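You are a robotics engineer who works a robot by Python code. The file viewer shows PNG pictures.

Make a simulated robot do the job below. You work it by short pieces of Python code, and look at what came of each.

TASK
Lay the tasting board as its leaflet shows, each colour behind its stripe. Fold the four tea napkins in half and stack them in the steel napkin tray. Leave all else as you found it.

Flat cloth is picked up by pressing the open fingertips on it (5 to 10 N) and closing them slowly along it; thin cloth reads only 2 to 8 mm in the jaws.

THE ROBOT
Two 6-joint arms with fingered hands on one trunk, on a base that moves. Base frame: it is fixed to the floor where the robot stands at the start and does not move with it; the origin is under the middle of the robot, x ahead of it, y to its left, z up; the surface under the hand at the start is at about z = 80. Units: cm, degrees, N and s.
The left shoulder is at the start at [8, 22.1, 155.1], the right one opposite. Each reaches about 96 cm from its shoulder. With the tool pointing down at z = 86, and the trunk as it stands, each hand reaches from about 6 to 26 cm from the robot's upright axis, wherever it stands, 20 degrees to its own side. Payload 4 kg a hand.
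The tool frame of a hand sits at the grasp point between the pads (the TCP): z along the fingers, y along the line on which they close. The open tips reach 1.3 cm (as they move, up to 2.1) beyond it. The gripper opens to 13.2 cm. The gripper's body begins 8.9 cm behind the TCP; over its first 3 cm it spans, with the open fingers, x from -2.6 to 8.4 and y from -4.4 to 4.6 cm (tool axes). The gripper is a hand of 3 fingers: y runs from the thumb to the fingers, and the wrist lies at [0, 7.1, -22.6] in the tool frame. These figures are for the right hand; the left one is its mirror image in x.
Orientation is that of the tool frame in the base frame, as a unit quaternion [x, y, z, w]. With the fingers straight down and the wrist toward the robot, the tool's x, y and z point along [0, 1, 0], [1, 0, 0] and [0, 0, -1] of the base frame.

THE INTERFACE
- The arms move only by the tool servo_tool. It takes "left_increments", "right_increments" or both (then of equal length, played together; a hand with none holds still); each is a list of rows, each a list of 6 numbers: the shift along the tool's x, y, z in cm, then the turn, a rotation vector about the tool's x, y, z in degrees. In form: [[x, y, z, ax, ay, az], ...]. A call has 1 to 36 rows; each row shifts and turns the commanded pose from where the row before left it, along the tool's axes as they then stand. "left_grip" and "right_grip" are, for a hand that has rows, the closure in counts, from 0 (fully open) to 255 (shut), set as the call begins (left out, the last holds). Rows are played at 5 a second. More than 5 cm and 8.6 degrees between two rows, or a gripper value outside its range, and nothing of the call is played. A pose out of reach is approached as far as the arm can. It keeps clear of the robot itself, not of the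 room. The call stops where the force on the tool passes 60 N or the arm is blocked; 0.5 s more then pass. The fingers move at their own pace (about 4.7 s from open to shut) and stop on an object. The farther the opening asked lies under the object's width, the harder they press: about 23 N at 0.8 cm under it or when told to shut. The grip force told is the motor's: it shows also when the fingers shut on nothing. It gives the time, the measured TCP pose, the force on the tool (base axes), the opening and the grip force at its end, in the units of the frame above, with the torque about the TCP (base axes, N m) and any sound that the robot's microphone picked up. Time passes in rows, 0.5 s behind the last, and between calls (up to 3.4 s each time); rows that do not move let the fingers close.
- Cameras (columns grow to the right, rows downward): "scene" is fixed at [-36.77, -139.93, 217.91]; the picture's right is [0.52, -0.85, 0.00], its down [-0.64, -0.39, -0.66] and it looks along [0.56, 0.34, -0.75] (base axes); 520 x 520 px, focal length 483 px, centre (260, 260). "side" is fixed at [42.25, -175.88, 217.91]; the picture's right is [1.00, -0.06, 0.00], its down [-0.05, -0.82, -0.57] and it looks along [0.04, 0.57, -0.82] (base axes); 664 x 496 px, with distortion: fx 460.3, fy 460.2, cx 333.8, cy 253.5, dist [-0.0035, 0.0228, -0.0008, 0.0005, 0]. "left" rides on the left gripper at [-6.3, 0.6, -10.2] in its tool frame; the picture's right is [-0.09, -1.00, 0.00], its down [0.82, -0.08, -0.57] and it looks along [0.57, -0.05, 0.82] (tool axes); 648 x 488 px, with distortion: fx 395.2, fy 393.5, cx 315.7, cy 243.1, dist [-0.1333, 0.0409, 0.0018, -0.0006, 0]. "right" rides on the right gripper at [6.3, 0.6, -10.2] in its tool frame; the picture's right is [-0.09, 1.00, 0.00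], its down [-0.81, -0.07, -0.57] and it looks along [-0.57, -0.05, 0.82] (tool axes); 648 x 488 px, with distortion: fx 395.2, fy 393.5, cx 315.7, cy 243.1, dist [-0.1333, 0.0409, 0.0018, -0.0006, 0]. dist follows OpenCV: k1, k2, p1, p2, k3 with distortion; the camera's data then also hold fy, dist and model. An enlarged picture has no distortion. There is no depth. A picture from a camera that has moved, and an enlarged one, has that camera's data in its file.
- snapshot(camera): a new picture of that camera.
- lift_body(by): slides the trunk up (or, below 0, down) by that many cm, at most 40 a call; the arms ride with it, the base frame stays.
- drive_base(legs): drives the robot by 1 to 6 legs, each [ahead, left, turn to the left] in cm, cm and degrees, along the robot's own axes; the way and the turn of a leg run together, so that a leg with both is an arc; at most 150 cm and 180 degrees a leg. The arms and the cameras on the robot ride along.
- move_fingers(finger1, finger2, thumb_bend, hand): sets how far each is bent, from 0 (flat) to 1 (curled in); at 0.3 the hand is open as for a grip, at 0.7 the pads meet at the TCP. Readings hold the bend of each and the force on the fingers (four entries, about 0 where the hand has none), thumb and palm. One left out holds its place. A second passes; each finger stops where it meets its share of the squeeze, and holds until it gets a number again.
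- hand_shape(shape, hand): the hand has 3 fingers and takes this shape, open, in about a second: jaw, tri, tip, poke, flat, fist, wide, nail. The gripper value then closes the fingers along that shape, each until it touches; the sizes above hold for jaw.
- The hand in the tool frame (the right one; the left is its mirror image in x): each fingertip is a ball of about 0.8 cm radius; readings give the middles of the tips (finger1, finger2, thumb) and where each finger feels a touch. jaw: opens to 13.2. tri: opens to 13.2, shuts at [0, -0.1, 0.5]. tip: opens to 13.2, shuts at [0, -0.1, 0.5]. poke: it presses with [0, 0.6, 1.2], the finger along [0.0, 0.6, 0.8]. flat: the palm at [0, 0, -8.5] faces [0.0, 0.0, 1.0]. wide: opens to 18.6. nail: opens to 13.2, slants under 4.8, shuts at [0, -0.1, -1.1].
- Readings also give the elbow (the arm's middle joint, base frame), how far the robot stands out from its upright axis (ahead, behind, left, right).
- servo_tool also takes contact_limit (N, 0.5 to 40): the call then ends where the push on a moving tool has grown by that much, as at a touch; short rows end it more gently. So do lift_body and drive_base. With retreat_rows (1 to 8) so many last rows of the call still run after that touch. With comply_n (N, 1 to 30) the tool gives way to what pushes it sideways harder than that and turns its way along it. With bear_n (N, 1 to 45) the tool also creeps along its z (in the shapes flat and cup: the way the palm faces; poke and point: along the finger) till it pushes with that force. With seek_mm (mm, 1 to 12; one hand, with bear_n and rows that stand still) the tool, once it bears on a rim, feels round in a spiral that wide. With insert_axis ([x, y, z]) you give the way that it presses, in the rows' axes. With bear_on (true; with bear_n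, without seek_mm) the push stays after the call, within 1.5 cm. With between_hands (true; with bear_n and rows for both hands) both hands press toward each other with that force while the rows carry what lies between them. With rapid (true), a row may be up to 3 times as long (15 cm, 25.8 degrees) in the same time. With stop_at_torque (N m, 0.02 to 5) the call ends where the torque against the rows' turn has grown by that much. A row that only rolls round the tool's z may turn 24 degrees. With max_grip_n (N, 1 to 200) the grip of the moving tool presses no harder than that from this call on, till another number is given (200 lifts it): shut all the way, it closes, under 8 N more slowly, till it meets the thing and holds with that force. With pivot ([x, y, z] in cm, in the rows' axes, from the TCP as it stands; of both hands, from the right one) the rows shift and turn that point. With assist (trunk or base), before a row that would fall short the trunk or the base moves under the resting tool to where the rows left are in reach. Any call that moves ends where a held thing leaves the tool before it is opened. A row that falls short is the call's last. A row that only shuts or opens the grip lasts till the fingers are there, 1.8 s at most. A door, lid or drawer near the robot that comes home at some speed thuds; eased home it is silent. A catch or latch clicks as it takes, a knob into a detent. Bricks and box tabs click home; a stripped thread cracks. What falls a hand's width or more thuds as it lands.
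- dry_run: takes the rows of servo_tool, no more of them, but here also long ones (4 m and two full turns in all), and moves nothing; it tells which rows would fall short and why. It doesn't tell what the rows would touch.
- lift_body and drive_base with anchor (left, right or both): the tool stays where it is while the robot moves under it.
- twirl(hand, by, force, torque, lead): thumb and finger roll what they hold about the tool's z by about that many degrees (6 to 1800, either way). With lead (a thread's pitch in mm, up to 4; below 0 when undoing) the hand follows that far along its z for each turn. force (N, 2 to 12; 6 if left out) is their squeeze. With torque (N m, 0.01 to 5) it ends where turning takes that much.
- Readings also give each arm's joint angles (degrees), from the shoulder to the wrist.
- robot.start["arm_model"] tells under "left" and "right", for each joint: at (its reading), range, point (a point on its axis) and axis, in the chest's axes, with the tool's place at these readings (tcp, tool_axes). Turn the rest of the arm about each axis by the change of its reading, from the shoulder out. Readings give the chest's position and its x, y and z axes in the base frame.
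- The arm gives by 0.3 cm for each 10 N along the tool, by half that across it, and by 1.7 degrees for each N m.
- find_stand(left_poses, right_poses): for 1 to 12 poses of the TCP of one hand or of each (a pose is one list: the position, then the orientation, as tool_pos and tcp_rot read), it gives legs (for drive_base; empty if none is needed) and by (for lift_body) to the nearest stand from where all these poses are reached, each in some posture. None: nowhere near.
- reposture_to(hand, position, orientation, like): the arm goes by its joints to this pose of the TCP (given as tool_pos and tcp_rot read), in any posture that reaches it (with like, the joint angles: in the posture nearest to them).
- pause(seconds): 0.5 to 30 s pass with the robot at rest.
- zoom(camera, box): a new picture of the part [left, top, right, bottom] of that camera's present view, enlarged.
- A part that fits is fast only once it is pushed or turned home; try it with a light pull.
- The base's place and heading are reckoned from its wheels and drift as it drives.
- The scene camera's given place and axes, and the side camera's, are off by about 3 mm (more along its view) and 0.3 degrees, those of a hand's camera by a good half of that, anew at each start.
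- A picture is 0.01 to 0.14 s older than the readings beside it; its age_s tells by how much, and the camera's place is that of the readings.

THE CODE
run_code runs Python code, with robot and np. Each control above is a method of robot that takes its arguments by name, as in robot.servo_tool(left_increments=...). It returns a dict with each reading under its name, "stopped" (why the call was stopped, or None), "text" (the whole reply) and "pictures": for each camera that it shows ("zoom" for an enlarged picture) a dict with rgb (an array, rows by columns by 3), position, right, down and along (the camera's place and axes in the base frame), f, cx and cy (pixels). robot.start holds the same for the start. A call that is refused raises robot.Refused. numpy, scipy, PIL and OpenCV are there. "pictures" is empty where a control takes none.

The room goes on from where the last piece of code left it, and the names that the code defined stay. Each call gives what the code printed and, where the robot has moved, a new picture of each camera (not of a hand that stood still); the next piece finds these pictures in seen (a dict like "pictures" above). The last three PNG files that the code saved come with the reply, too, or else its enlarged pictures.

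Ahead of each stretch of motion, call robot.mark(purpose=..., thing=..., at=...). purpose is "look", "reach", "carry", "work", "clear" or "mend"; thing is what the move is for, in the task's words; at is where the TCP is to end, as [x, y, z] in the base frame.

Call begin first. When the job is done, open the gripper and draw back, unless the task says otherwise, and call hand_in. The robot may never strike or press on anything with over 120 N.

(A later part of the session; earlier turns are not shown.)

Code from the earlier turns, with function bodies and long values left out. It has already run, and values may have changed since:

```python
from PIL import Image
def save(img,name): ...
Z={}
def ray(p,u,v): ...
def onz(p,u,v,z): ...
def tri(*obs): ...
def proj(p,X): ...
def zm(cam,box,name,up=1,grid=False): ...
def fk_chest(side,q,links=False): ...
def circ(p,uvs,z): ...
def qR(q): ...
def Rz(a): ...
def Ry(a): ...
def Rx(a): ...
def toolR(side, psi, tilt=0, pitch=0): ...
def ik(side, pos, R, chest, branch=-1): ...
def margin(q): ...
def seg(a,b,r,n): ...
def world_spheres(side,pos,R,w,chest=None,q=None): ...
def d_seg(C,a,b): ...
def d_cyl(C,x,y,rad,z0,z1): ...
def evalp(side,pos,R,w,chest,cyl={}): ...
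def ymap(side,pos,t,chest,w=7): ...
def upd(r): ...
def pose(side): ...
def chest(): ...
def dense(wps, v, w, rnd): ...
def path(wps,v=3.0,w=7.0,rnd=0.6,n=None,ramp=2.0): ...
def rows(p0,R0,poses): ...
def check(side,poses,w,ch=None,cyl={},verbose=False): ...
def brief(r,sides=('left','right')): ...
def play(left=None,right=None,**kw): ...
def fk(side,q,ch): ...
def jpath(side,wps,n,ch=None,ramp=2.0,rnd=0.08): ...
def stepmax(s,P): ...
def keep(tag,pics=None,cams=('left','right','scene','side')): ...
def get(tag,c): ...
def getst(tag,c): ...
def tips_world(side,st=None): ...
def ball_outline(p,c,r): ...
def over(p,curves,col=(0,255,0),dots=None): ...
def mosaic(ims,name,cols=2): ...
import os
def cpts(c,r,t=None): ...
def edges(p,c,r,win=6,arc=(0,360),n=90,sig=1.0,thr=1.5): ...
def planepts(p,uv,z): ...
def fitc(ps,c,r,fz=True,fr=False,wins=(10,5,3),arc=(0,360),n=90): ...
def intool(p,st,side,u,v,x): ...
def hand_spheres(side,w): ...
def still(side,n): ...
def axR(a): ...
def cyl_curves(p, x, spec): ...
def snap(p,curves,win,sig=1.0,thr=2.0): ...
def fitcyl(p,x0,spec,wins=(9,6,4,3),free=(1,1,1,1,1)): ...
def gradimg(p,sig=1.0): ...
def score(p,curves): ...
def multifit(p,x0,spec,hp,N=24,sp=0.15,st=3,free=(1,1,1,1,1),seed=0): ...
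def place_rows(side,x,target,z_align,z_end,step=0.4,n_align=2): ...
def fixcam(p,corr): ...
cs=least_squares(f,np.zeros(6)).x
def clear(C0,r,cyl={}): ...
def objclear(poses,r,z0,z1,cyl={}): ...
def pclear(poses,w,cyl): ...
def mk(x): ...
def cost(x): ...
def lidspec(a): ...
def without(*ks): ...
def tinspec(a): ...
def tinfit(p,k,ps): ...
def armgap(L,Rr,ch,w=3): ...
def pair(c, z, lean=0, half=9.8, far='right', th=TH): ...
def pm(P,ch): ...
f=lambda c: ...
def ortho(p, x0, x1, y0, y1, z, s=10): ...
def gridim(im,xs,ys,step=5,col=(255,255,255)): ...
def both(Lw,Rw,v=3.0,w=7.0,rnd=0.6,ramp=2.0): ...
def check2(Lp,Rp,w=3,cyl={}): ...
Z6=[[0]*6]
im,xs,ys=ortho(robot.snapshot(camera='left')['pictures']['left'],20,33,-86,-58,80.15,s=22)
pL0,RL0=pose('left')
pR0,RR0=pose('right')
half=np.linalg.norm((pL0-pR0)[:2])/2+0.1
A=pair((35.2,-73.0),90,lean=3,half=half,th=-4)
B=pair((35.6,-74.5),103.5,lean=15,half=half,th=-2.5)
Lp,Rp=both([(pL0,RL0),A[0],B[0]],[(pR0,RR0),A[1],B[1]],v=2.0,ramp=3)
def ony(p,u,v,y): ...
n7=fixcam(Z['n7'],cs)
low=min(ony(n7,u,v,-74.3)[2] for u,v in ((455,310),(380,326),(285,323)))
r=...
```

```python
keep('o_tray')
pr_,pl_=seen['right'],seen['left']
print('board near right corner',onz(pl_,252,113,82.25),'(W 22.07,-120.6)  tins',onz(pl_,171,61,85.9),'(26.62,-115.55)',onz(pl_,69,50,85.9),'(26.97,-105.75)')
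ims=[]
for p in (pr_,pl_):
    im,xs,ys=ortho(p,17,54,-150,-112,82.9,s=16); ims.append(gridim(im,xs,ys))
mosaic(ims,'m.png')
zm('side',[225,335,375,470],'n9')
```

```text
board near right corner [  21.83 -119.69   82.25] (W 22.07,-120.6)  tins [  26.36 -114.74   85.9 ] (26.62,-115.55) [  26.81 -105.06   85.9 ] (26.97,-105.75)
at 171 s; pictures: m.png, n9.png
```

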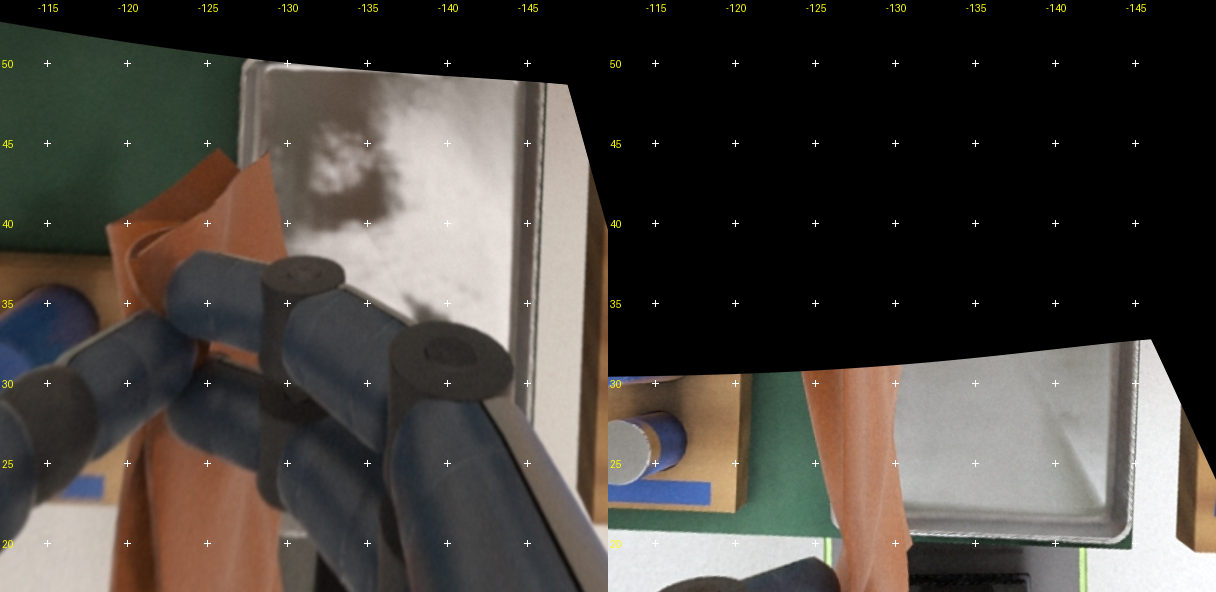

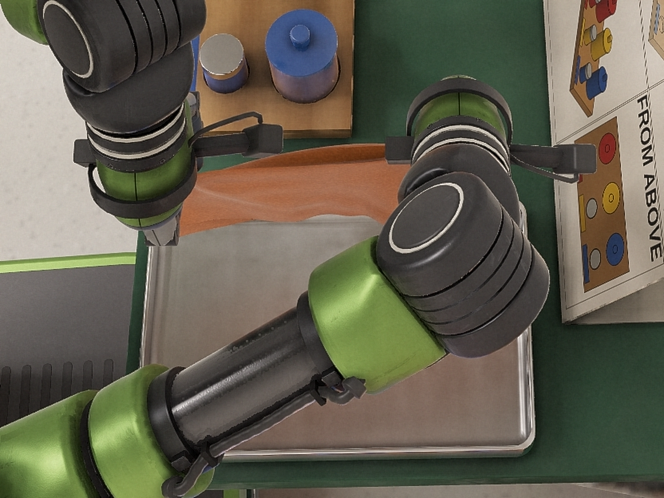

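```python
OFF=np.array([0.03,3.85,-0.3])
def laypath(cx,yh,zf,Lh,half,th=-2.4,lean1=22,hend=2.4):
    W=[pair((cx,yh-0.4),zf+Lh+2.0,17,half,th=th),pair((cx,yh-2.1),zf+Lh-0.3,18,half,th=th),pair((cx,yh-0.63*Lh),zf+0.58*Lh,20,half,th=th),pair((cx,yh-0.94*Lh),zf+hend,lean1,half,th=th)]
    return both([pose('left')]+[w[0] for w in W],[pose('right')]+[w[1] for w in W],v=1.5,rnd=0.7,ramp=2.5)
half=np.linalg.norm((pose('left')[0]-pose('right')[0])[:2])/2
Lp,Rp=laypath(35.25,-129.9,80.5,10.0,half)
check2(Lp,Rp,1)
def trayclear(side,poses,w,c=(35.2,-136.0),th=-2.4):
    out=[]
    for p,R in poses:
        C,rr=world_spheres(side,p,R,w); q=(C-[c[0],c[1],0])@Rz(th)
        dx=np.abs(q[:,0])-14.7; dy=np.abs(q[:,1])-9.25; d=np.abs(np.maximum(dx,dy)); dz=np.maximum(q[:,2]-83.0,0)
        out.append((np.hypot(d,dz)-rr-0.25).min())
    return round(float(min(out)),2)
print(trayclear('left',Lp,0.6),trayclear('right',Rp,0.6),trayclear('left',Lp[-1:],2.5),trayclear('right',Rp[-1:],2.5))
r=play(Lp,Rp)
zm('side',[225,365,375,475],'n9')
```

```text
left 19 rows; joint margin 10.3 at 0; clearance 22.8 (leaf) at 18; max dq 3
right 19 rows; joint margin 26.8 at 0; clearance 6.7 (leaf) at 16; max dq 3
arm gap 5.2 (np.float64(1.44), np.float64(0.63)) (np.float64(1.45), np.float64(0.63))
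0.91 0.91 0.22 0.22
t 175.3 stopped: None
left [25.46, -139.05, 82.9] F [0.9, 0.3, 1.5] T [-0.09, 0.05, 0.0] w 0.71 g 23.2 q [-55.8, -5.9, 0.0, 94.0, 11.0, -73.9, 140.9]
right [44.98, -139.86, 82.9] F [-1.2, -0.6, 0.7] T [0.01, -0.06, -0.03] w 0.62 g 23.1 q [-2.8, 2.1, 0.0, 76.4, 63.5, -79.2, 82.3]
chest [-1.81, -135.34, 149.08] [-2.33, -135.3, 1.0] []
at 175 s; pictures: scene, right, left, side, n9.png
```

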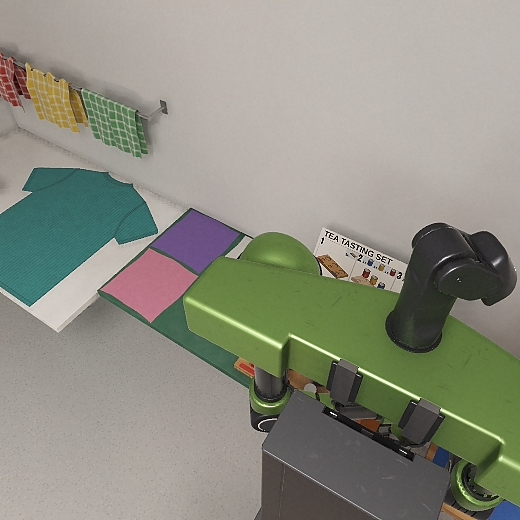

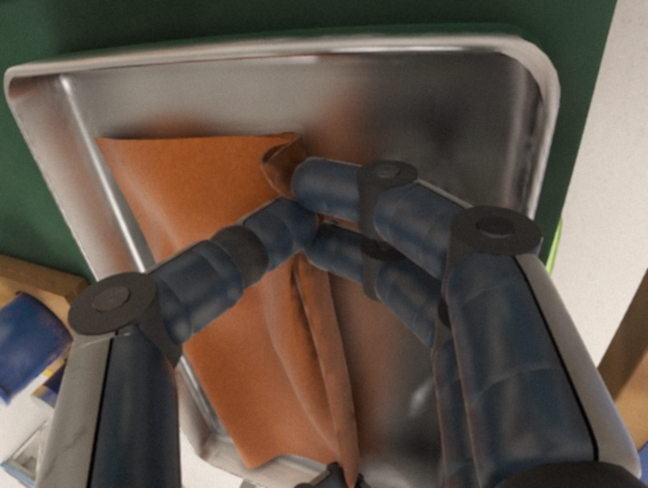

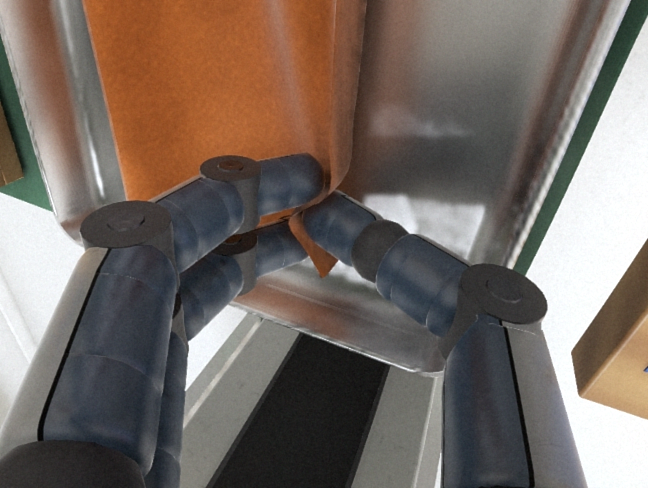

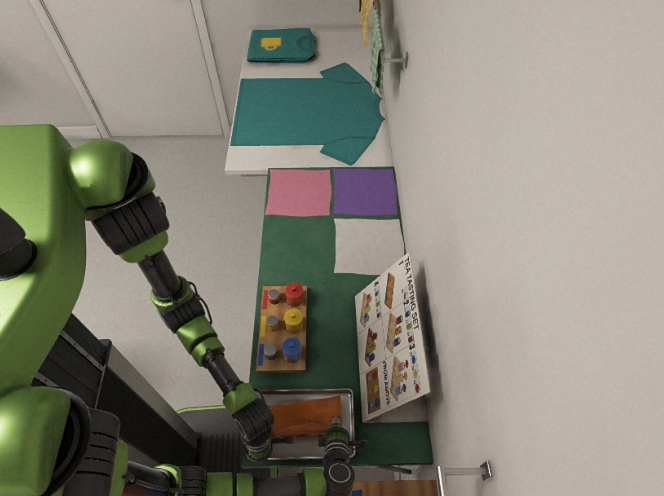

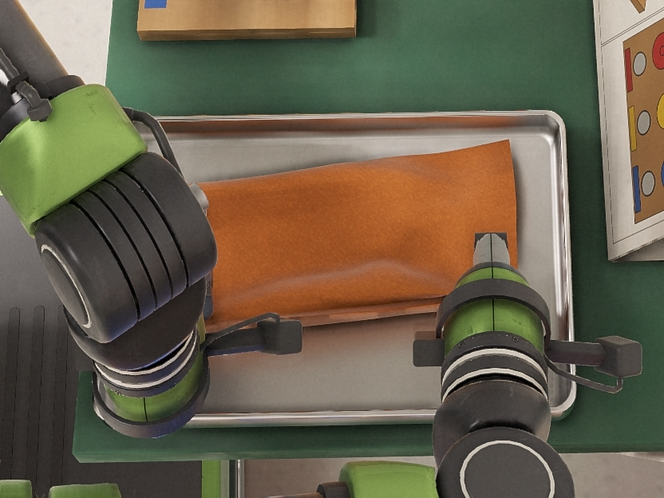

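```python
keep('o_lay')
ims=[]
for p in (seen['right'],seen['left']):
    im,xs,ys=ortho(p,19,52,-148,-124,80.6,s=18); ims.append(gridim(im,xs,ys,step=2))
p=dict(fixcam(Z['n9'],cs)); p['position']=p['position']+[-0.22,0.8,0]
im,xs,ys=ortho(p,19,52,-148,-124,80.6,s=18); ims.append(gridim(im,xs,ys,step=2))
mosaic(ims,'m.png',cols=3)
zm('right',[200,100,420,265],'n10')
```

```text
at 175 s; pictures: m.png, n10.png
```

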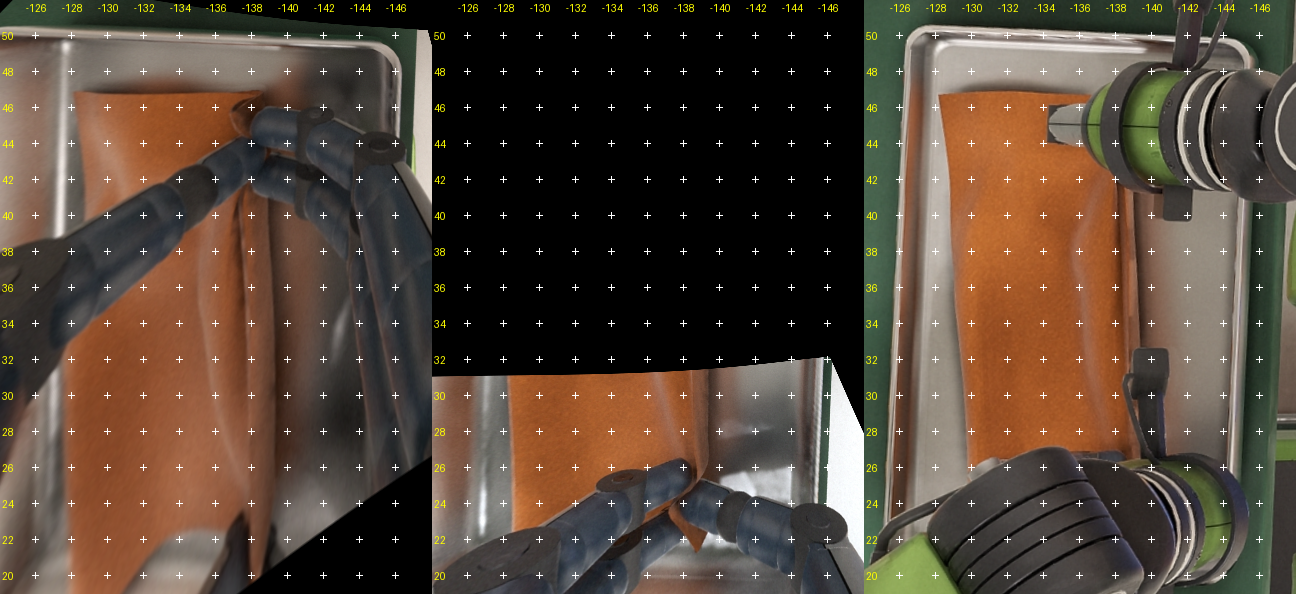

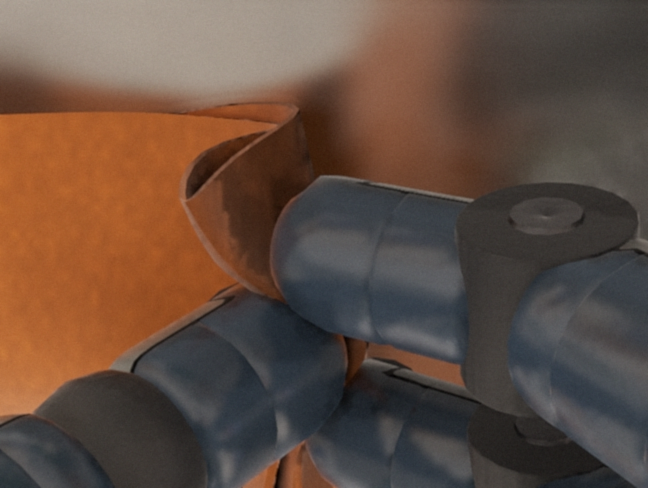

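```python
zm('side',[262,385,362,445],'n11'); zm('right',[60,110,380,488],'n12'); zm('left',[0,0,330,260],'n13')
```

```text
at 175 s; pictures: n11.png, n12.png, n13.png
```

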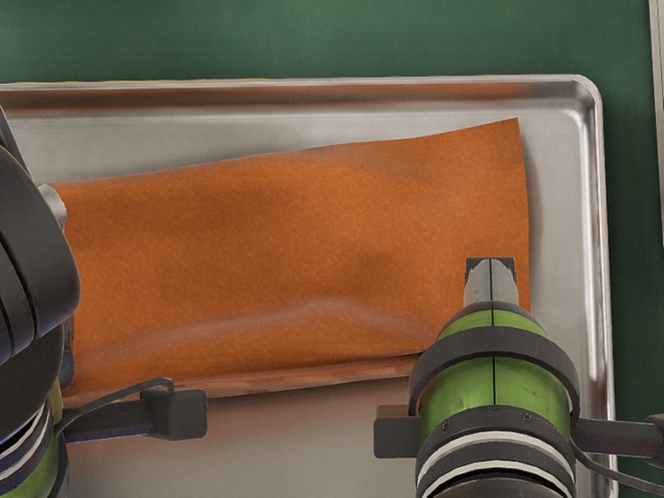

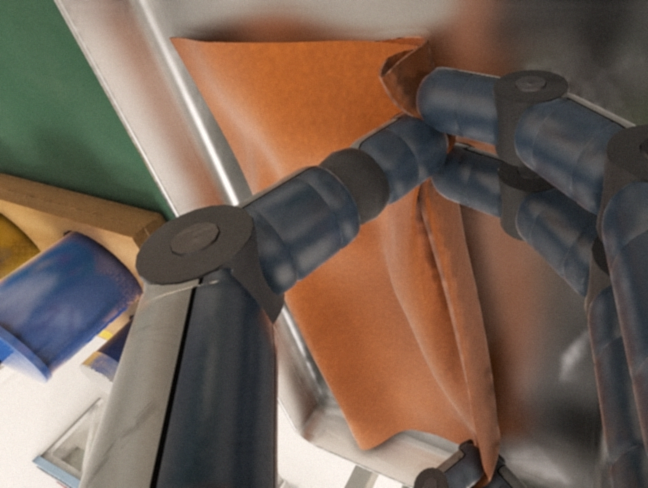

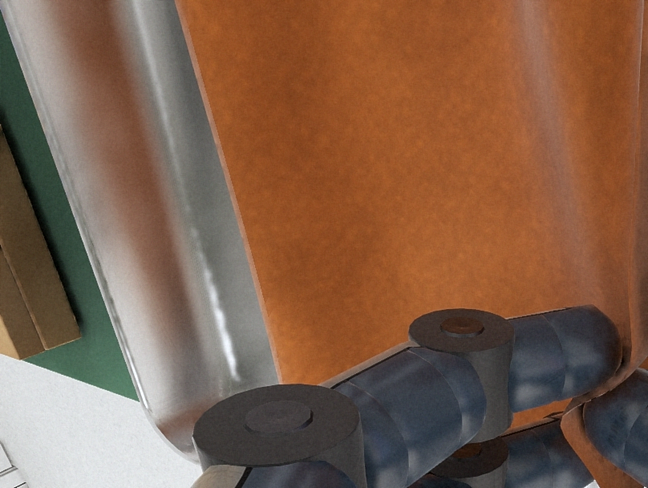

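```python
E=pair((35.25,-141.3),83.5,10,half,th=-3.0)
Lp,Rp=both([pose('left'),E[0]],[pose('right'),E[1]],v=0.8,w=4,ramp=1.5)
print(trayclear('left',Lp,0.6),trayclear('right',Rp,0.6),trayclear('left',Lp[-1:],2.5),trayclear('right',Rp[-1:],2.5),len(Lp))
r=play(Lp,Rp)
zm('side',[252,385,362,460],'n11')
```

```text
0.68 0.58 0.16 -0.03 5
t 176.9 stopped: None
left [25.53, -140.66, 83.53] F [0.3, 0.8, 0.1] T [-0.12, -0.07, 0.0] w 0.71 g 23.2 q [-51.8, -9.5, 0.0, 98.4, 21.2, -67.4, 133.7]
right [45.07, -141.73, 83.54] F [-1.0, -0.5, 0.1] T [0.06, -0.02, 0.0] w 0.62 g 23.1 q [-6.1, 1.5, 0.0, 82.9, 50.3, -79.0, 92.2]
chest [-1.81, -135.32, 149.08] [-2.33, -135.3, 1.0] []
at 177 s; pictures: scene, right, left, side, n11.png
```

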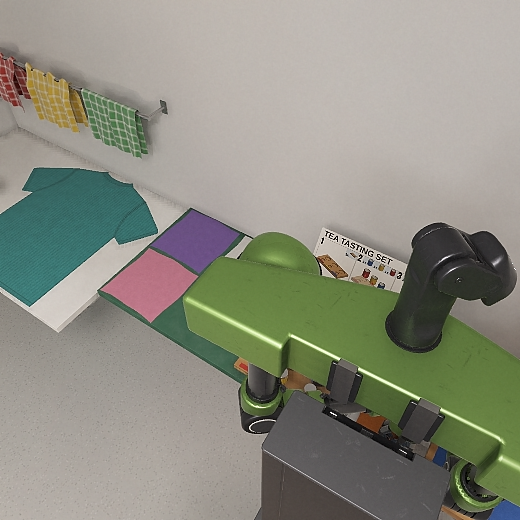

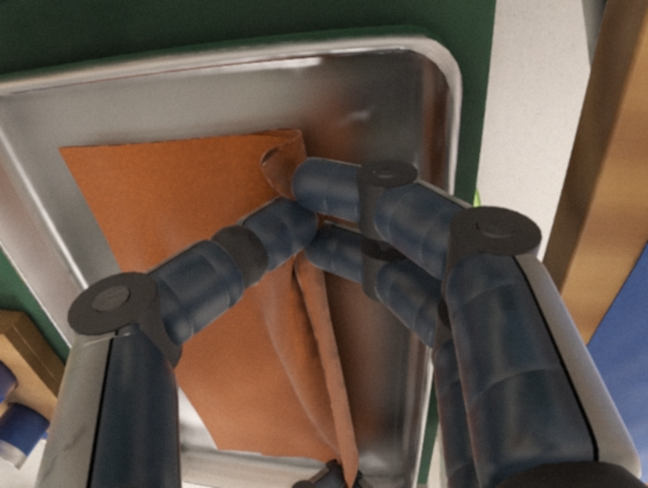

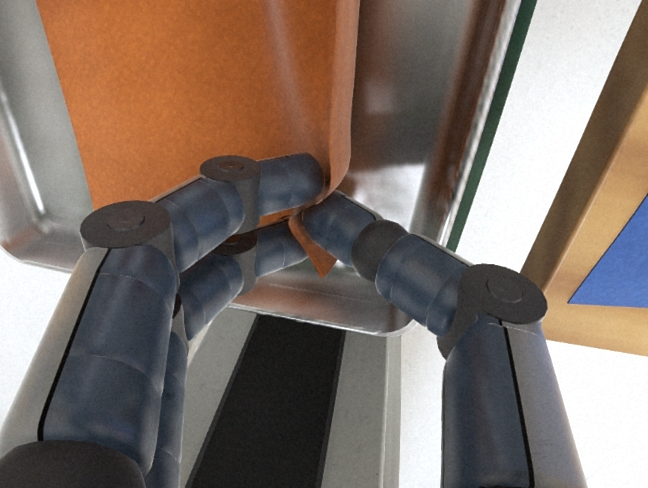

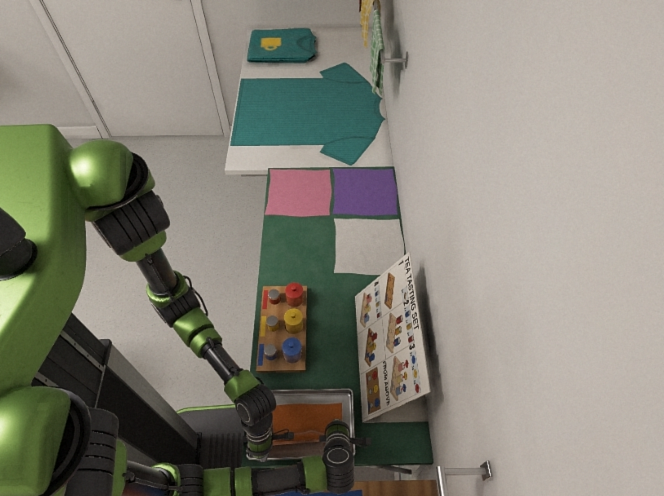

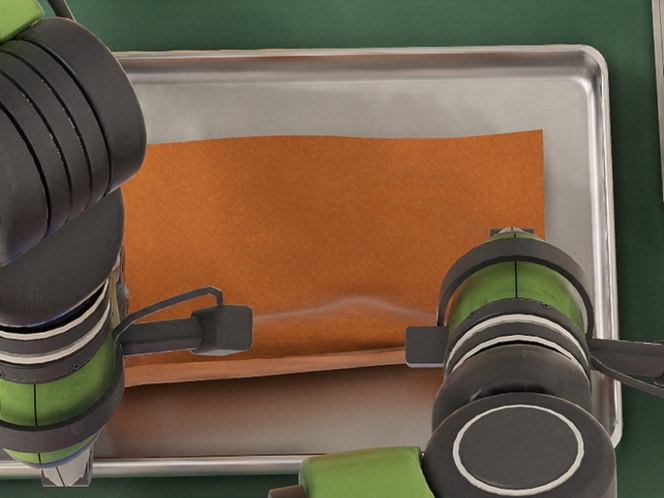

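```python
def release_path(side,endpose):
    p0,R0=pose(side)
    return [(p0+[0,0,0.3],R0),(p0+[0,-0.05,0.55],R0)]+path([(p0+[0,-0.05,0.55],R0),(p0+[0,-1.8,3.3],R0),endpose],v=2.4,rnd=0.5,n=8)
E=pair((35.25,-139.5),95.5,0,9.7,th=-3.5)
Lp,Rp=release_path('left',E[0]),release_path('right',E[1])
check2(Lp,Rp,4)
robot.mark(purpose='clear',thing='orange tea napkin',at=[35.25,-139.5,95.5])
r=play(Lp,Rp,left_grip=129,right_grip=129)
zm('side',[240,380,365,470],'n11')
```

```text
left 10 rows; joint margin 25.5 at 9; clearance 23.3 (leaf) at 0; max dq 5
right 10 rows; joint margin 23.5 at 9; clearance 7.5 (leaf) at 0; max dq 5
arm gap 5.7 (np.float64(2.1), np.float64(2.3)) (np.float64(2.1), np.float64(2.25))
t 179.2 stopped: None
left [25.56, -138.86, 95.48] F [0.3, 0.0, 0.0] T [0.0, 0.06, -0.01] w 6.51 g 0.0 q [-43.7, -15.6, 0.0, 122.1, 30.3, -79.8, 131.1]
right [44.92, -140.13, 95.49] F [0.1, 0.4, 0.0] T [-0.07, 0.02, -0.03] w 6.57 g 0.1 q [-13.9, 2.6, 0.0, 104.3, 37.6, -91.6, 114.7]
chest [-1.83, -135.27, 149.08] [-2.33, -135.3, 1.0] []
at 179 s; pictures: scene, right, left, side, n11.png
```

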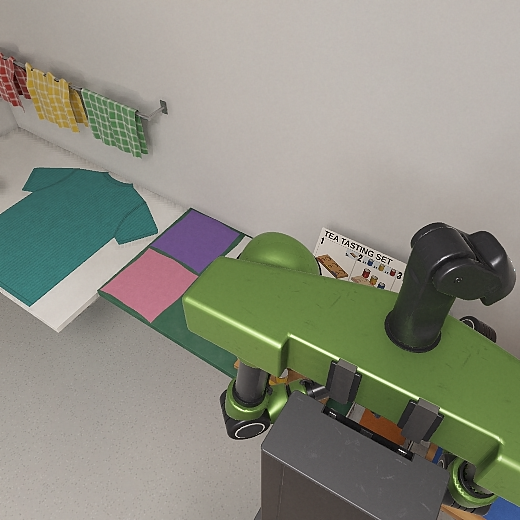

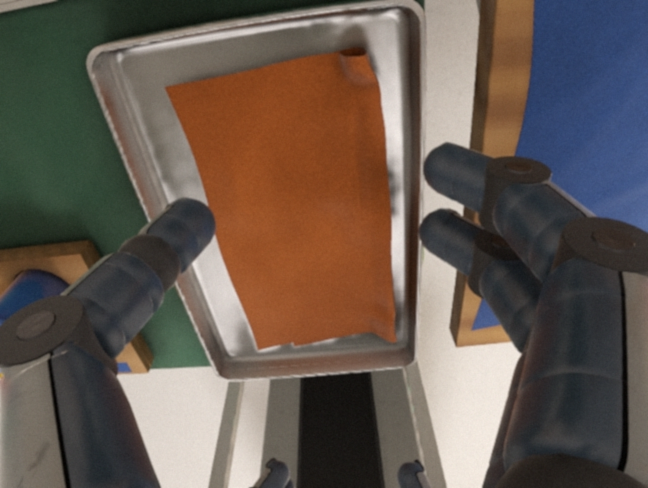

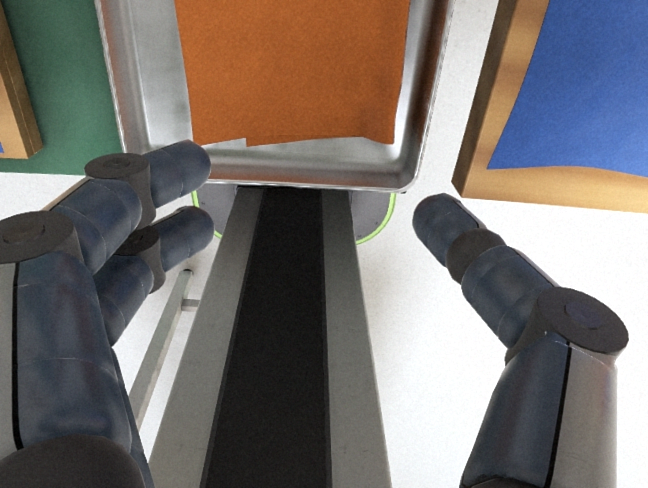

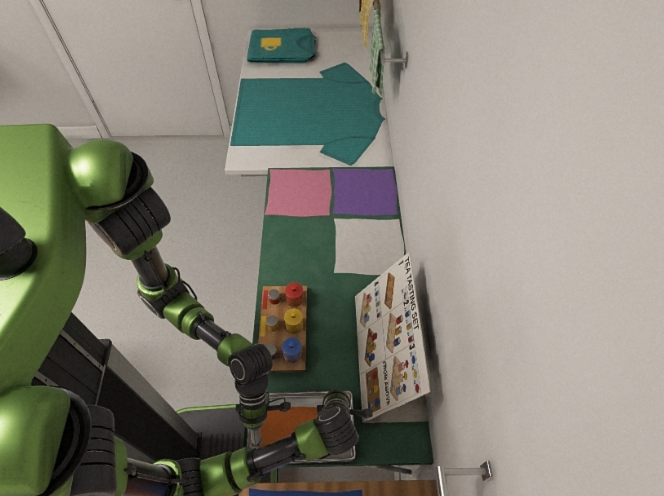

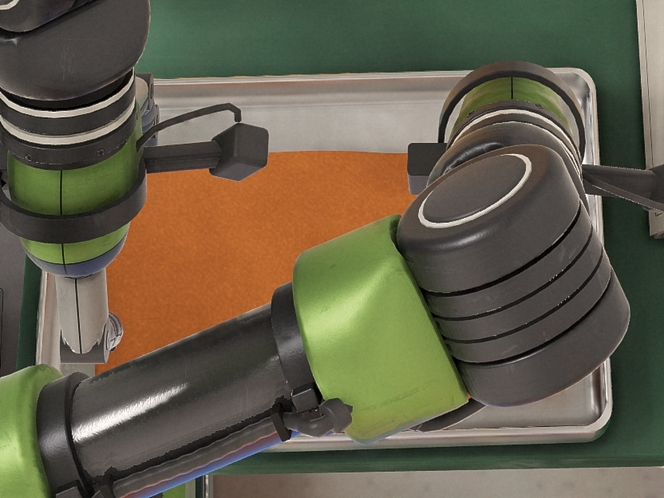

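```python
keep('o_done')
a=zm('right',[140,20,430,240],'n12'); b=zm('left',[150,20,440,200],'n13'); 
ims=[]
for p in (seen['right'],seen['left']):
    im,xs,ys=ortho(p,19,52,-148,-124,80.6,s=18); ims.append(gridim(im,xs,ys,step=2))
mosaic(ims,'m.png')
```

```text
at 179 s; pictures: n12.png, n13.png, m.png
```

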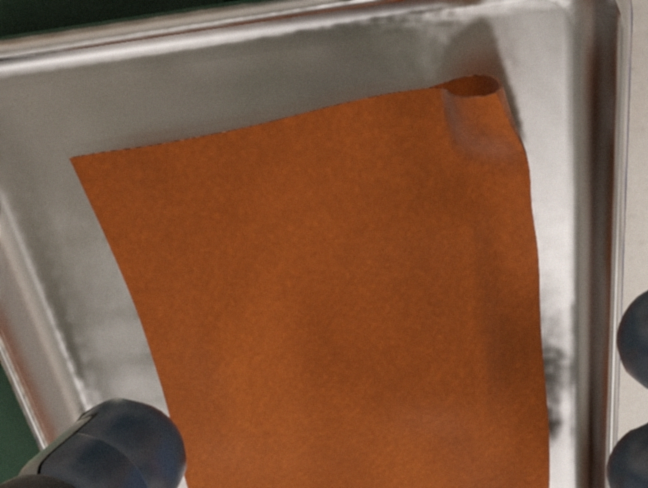

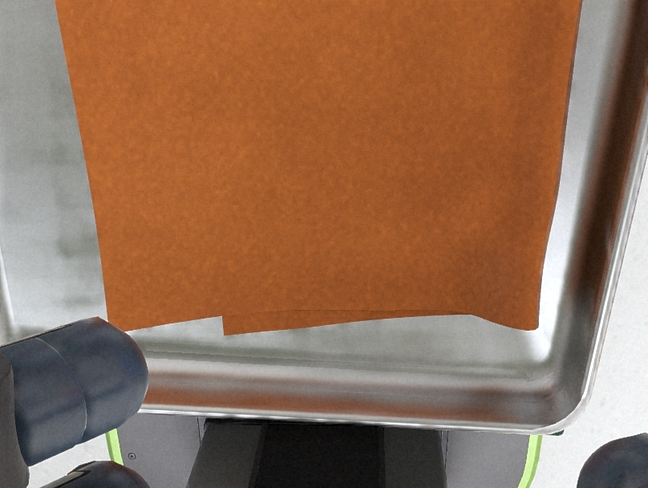

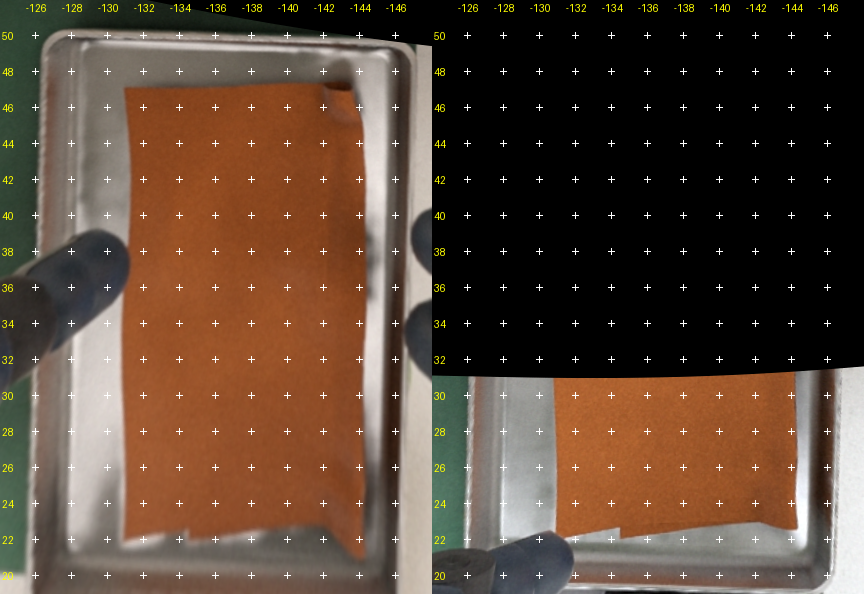

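```python
def enh(p,g=2.5):
    a=p['rgb'].astype(float); m=np.median(a,axis=(0,1)); return Image.fromarray(np.clip((a-m)*g+128,0,255).astype(np.uint8))
a=zm('right',[300,30,408,111],'n12'); b=zm('left',[320,90,428,171],'n13'); c=zm('right',[310,285,418,366],'n14')
mosaic([Image.fromarray(a['rgb']),Image.fromarray(b['rgb']),Image.fromarray(c['rgb']),Image.fromarray(get('o_up','right')['rgb'][60:300,200:440]).resize((488,488),Image.LANCZOS)],'m.png')
for k in ('n12','n13','n14'): os.remove(k+'.png')
```

```text
at 179 s; pictures: m.png
```

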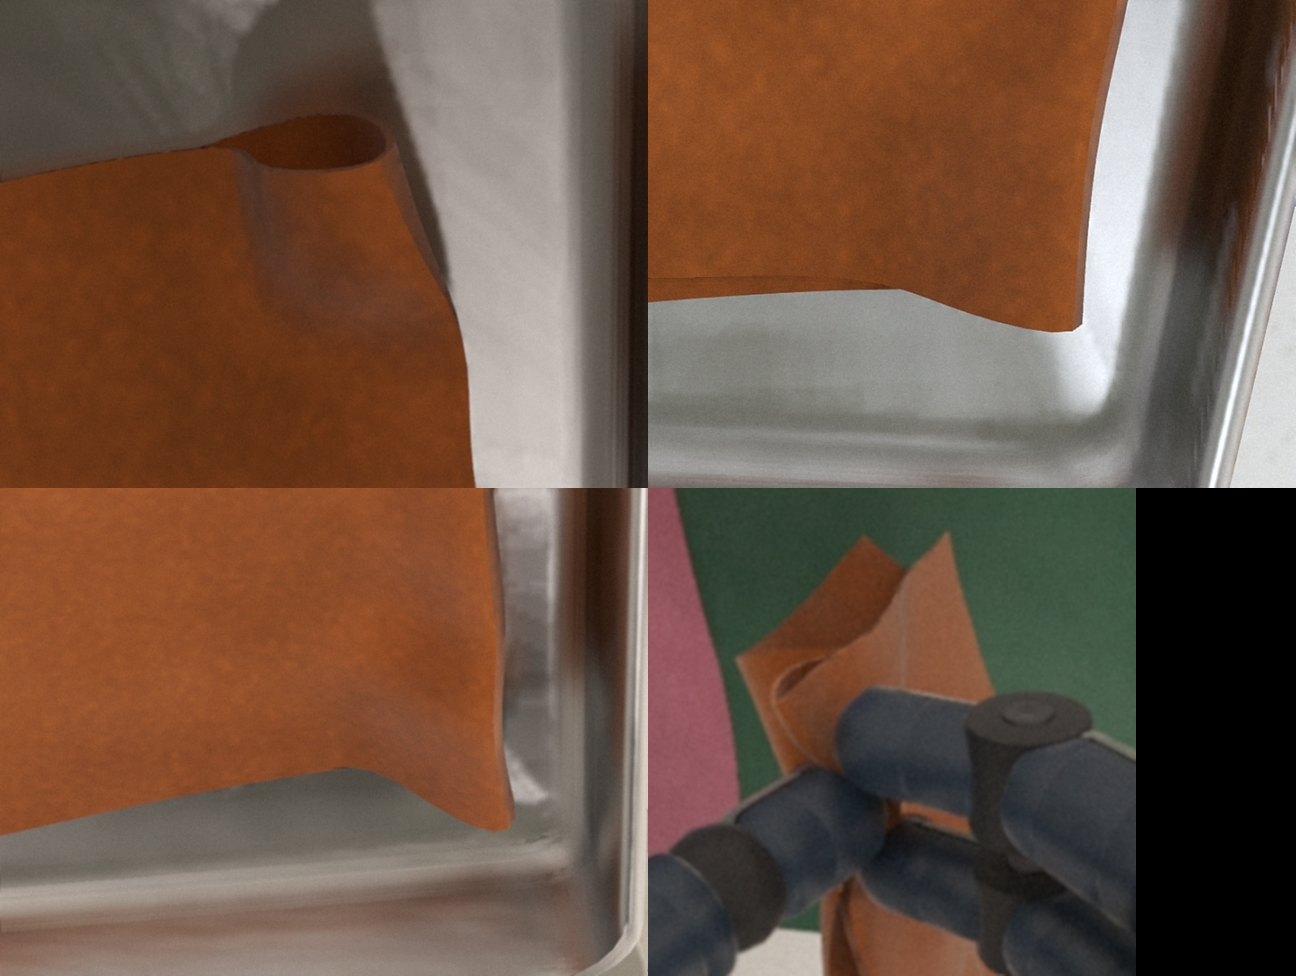

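```python
print('tip',tri((b,1078-648,327),(c,507,828-488)))
print('kink',tri((b,902-648,290),(c,347,768-488)))
print('top corner',tri((get('o_done','left'),196,146),(get('o_done','right'),258,349)),'low corner',tri((get('o_done','left'),247,146),(get('o_done','right'),295,345)))
# ridge end in the first pinch
print('ridge end 1',tri((get('o_pinch1','left'),344,284),(get('o_pinch1','right'),341,486)))
ims=[]
for t,cn,box in (('o_pinch1','left',(230,0,440,300)),('o_open','left',(230,0,440,300)),('o_pinch1','right',(200,120,440,488)),('o_up','right',(230,240,440,488))):
    im=Image.fromarray(get(t,cn)['rgb']).crop(box); s=640/im.height; ims.append(im.resize((int(im.width*s),640),Image.LANCZOS))
mosaic(ims,'m.png',cols=4)
```

```text
tip (array([  23.29, -143.92,   82.5 ]), [0.03, 0.03])
kink (array([  23.15, -141.93,   80.95]), [0.23, 0.23])
top corner (array([  22.07, -130.94,   80.57]), [0.07, 0.07]) low corner (array([  22.11, -134.52,   80.58]), [0.04, 0.04])
ridge end 1 (array([ 22.06, -72.82,  79.99]), [0.98, 0.98])
at 179 s; pictures: none, as the robot has not moved
```

```python
def tip_pose(side,tip,lean,w=0.2,th=-1.0):
    R=toolR('left',90+th,0,-lean) if side=='left' else toolR('right',-90+th,0,lean)
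    t=np.array([0,-(w/2+0.85),0.42]) if side=='left' else np.array([0,w/2+0.75,0.5])
    return np.array(tip,float)-R@t,R
def hand_spheres(side,w):
    T=np.array([w/2+0.8,0.52]); K=np.array([np.interp(w,[0,0.45,3.1,4.8,8.3,13.2],[3.95,4.1,4.9,5.3,5.75,5.5]),np.interp(w,[0,3.1,4.8,8.3],[-4.15,-4.35,-4.75,-5.1])])
    Dp=np.array([np.interp(w,[0,0.45,3.1,4.8,8.3,13.2],[2.6,2.76,3.85,4.5,5.73,6.67]),np.interp(w,[0,3.1,4.8,8.3,13.2],[-1.2,-1.25,-1.56,-1.85,-2.4])]); B=np.array([3.2,-9.5])
    S=[]
    for x,s in [(1.2,1),(-1.2,1),(0,-1)]:
        f=lambda a:[x,s*a[0],a[1]]
        S+=seg(f(T),f(Dp),0.85,3)+seg(f(Dp),f(K),1.0,4)+seg(f(K),f(B),1.2,4)
    S+=[[0,1.3,-11.5,3.5],[0,-1.3,-11.5,3.5],[0,0,-13,3.8],[-3.4,0,-12.8,1.4],[-3.4,0,-10.8,1.4],[7,0.6,-11,1.9],[5,0.6,-12,1.5]]
    S+=seg([0,2,-16],[0,7.1,-22.6],3.5,4)
    S=np.array(S)
    if side=='left': S[:,0]*=-1
    return S
SL=tip_pose('left',(24.9,-130.1,81.75),24); SR=tip_pose('right',(45.6,-130.3,81.75),24)
Lp,Rp=both([pose('left'),(SL[0]+[0,-1.5,4],SL[1]),SL],[pose('right'),(SR[0]+[0,-1.5,4],SR[1]),SR],v=1.7,ramp=2.5)
check2(Lp,Rp,0.3)
print(trayclear('left',Lp,0.3),trayclear('right',Rp,0.3),trayclear('left',[(SL[0]-[0,0,0.45],SL[1])],0.2),trayclear('right',[(SR[0]-[0,0,0.45],SR[1])],0.2))
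```

```text
left 13 rows; joint margin 25.6 at 0; clearance 22.3 (leaf) at 12; max dq 3
right 13 rows; joint margin 24.1 at 0; clearance 4.2 (leaf) at 12; max dq 4
arm gap 5.8 (np.float64(1.54), np.float64(3.1)) (np.float64(1.59), np.float64(3.05))
0.53 0.08 0.43 -0.04
at 179 s; pictures: none, as the robot has not moved
```

```python
SL=tip_pose('left',(24.9,-130.15,81.7),25); SR=tip_pose('right',(45.6,-130.5,81.7),29)
Lw=[pose('left'),(SL[0]+[0,-1.5,4],SL[1]),SL]; Rw=[pose('right'),(SR[0]+[0,-1.5,4],SR[1]),SR]
Lp,Rp=path(Lw,1.7,n=15,ramp=3),path(Rw,1.7,n=15,ramp=3)
check2(Lp,Rp,0.3)
print(trayclear('left',Lp,0.3),trayclear('right',Rp,0.3),trayclear('left',[(SL[0]-[0,0,0.45],SL[1])],0.2),trayclear('right',[(SR[0]-[0,0,0.45],SR[1])],0.2))
robot.mark(purpose='mend',thing='hem of the orange tea napkin',at=[35.2,-133,82.2])
r=play(Lp,Rp,left_grip=250,right_grip=250); print(tips_world('left'),tips_world('right'))
```

```text
left 15 rows; joint margin 25.6 at 0; clearance 22.2 (leaf) at 14; max dq 2
right 15 rows; joint margin 24.0 at 0; clearance 3.9 (leaf) at 14; max dq 4
arm gap 5.8 (np.float64(1.35), np.float64(2.85)) (np.float64(1.39), np.float64(3.26))
0.61 0.47 0.49 0.35
t 182.7 stopped: None
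left [24.88, -129.52, 82.47] F [-0.2, -0.7, 2.3] T [-0.05, -0.04, -0.02] w 0.28 g 0.1 q [-46.5, -15.9, 0.0, 102.1, 11.1, -75.8, 132.6]
right [45.67, -129.97, 82.55] F [-1.6, -1.5, 0.5] T [0.12, -0.21, -0.17] w 0.19 g 0.1 q [-13.8, 7.3, 0.0, 66.0, 73.3, -69.8, 78.8]
chest [-1.82, -135.29, 149.08] [-2.33, -135.3, 0.9] []
[[  26.14 -128.58   82.42]
 [  23.69 -128.48   82.48]
 [  24.85 -130.31   81.73]] [[  46.85 -130.52   81.74]
 [  44.56 -130.46   81.65]
 [  45.7  -128.78   82.7 ]]
at 183 s; pictures: scene, right, left, side
```

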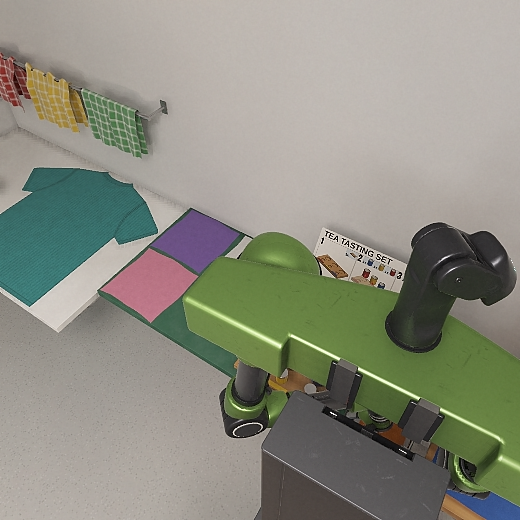

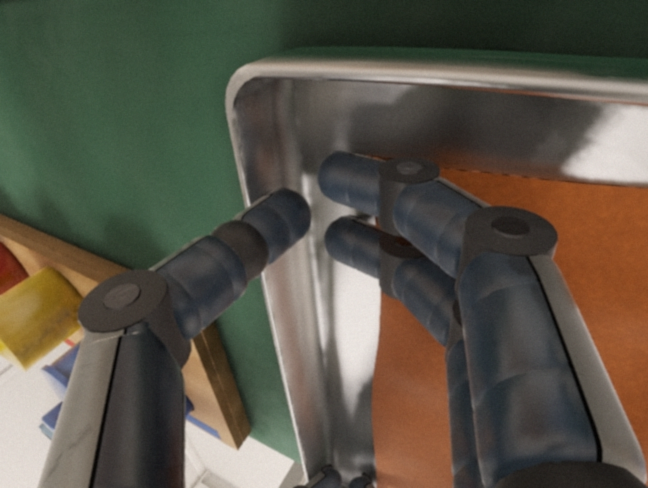

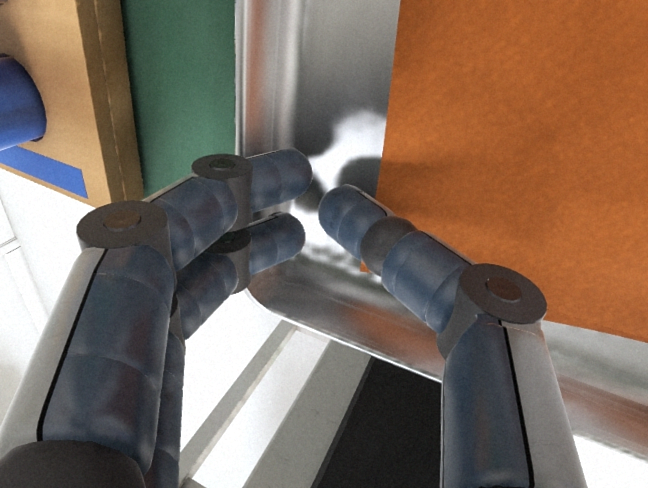

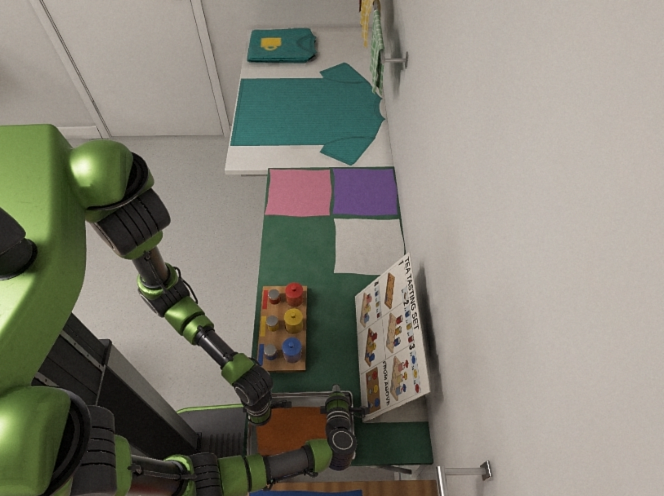

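```python
keep('o_push0')
def shift(side,d,n): 
    p0,R0=pose(side); return [(p0+np.array(d,float)*(k+1)/n,R0) for k in range(n)]
r=play(shift('left',[0,0,-0.6],5),shift('right',[0,0,-0.6],5),contact_limit=3); print(tips_world('left'),tips_world('right'))
```

```text
t 184.1 stopped: stopped in row 5 (left hand): the force on the tool changed by as much as was asked; the commanded pose now lies on the row's line, as far along as the tool got
left [24.89, -129.54, 82.29] F [-0.6, -0.9, 2.0] T [-0.1, -0.06, -0.03] w 0.28 g 0.1 q [-46.5, -15.8, 0.0, 101.8, 11.2, -75.6, 132.6]
right [45.6, -129.98, 82.24] F [-1.6, -1.1, 0.2] T [0.13, -0.22, -0.2] w 0.15 g 0.1 q [-13.8, 7.4, 0.0, 65.3, 73.5, -69.7, 78.3]
chest [-1.82, -135.29, 149.07] [-2.33, -135.3, 1.0] []
[[  26.15 -128.6    82.24]
 [  23.7  -128.5    82.3 ]
 [  24.86 -130.27   81.42]] [[  46.78 -130.53   81.43]
 [  44.49 -130.47   81.34]
 [  45.65 -128.88   82.32]]
at 184 s; pictures: scene, right, side
```

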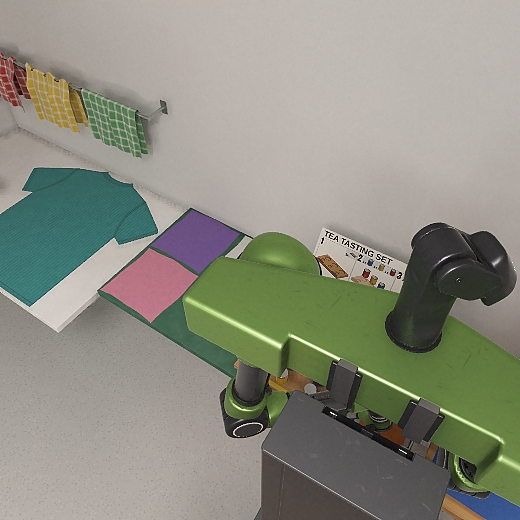

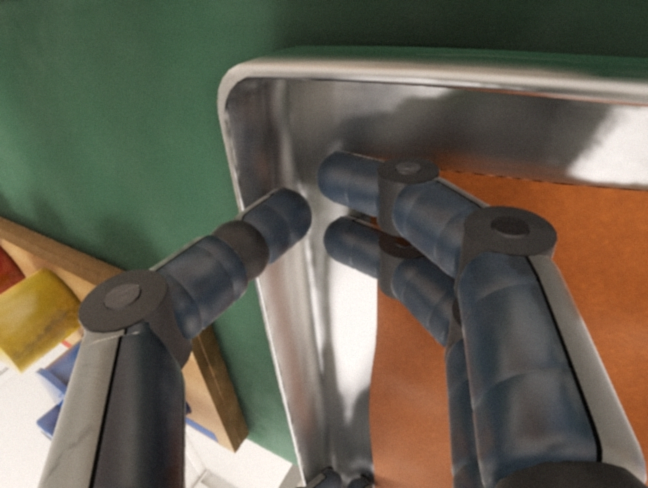

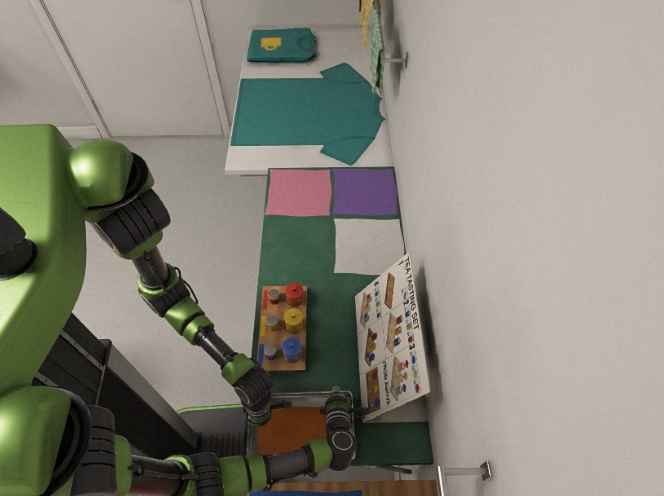

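```python
def glide(side,d,n,dz=0):
    p0,R0=pose(side); return [(p0+np.array(d,float)*(k+1)/n+[0,0,dz],R0) for k in range(n)]
r=play(glide('left',[0,-3.0,0],6,-0.03),glide('right',[0,-2.5,0],6,-0.07)); print(tips_world('left'),tips_world('right'))
zm('side',[240,380,365,470],'n11')
```

```text
t 185.8 stopped: None
left [24.89, -132.48, 82.28] F [0.2, 1.2, 5.1] T [-0.06, 0.01, -0.01] w 0.25 g 0.1 q [-50.5, -12.5, 0.0, 99.0, 10.3, -75.3, 136.7]
right [45.71, -132.44, 82.18] F [-1.1, -1.1, 1.0] T [0.14, -0.1, -0.12] w 0.25 g 0.0 q [-10.3, 6.7, 0.0, 66.1, 72.8, -72.8, 77.3]
chest [-1.83, -135.29, 149.08] [-2.33, -135.3, 1.0] []
[[  26.07 -131.45   82.16]
 [  23.7  -131.44   82.29]
 [  24.86 -133.21   81.41]] [[  46.89 -132.99   81.37]
 [  44.6  -132.93   81.28]
 [  45.76 -131.34   82.26]]
at 186 s; pictures: scene, right, left, side, n11.png
```

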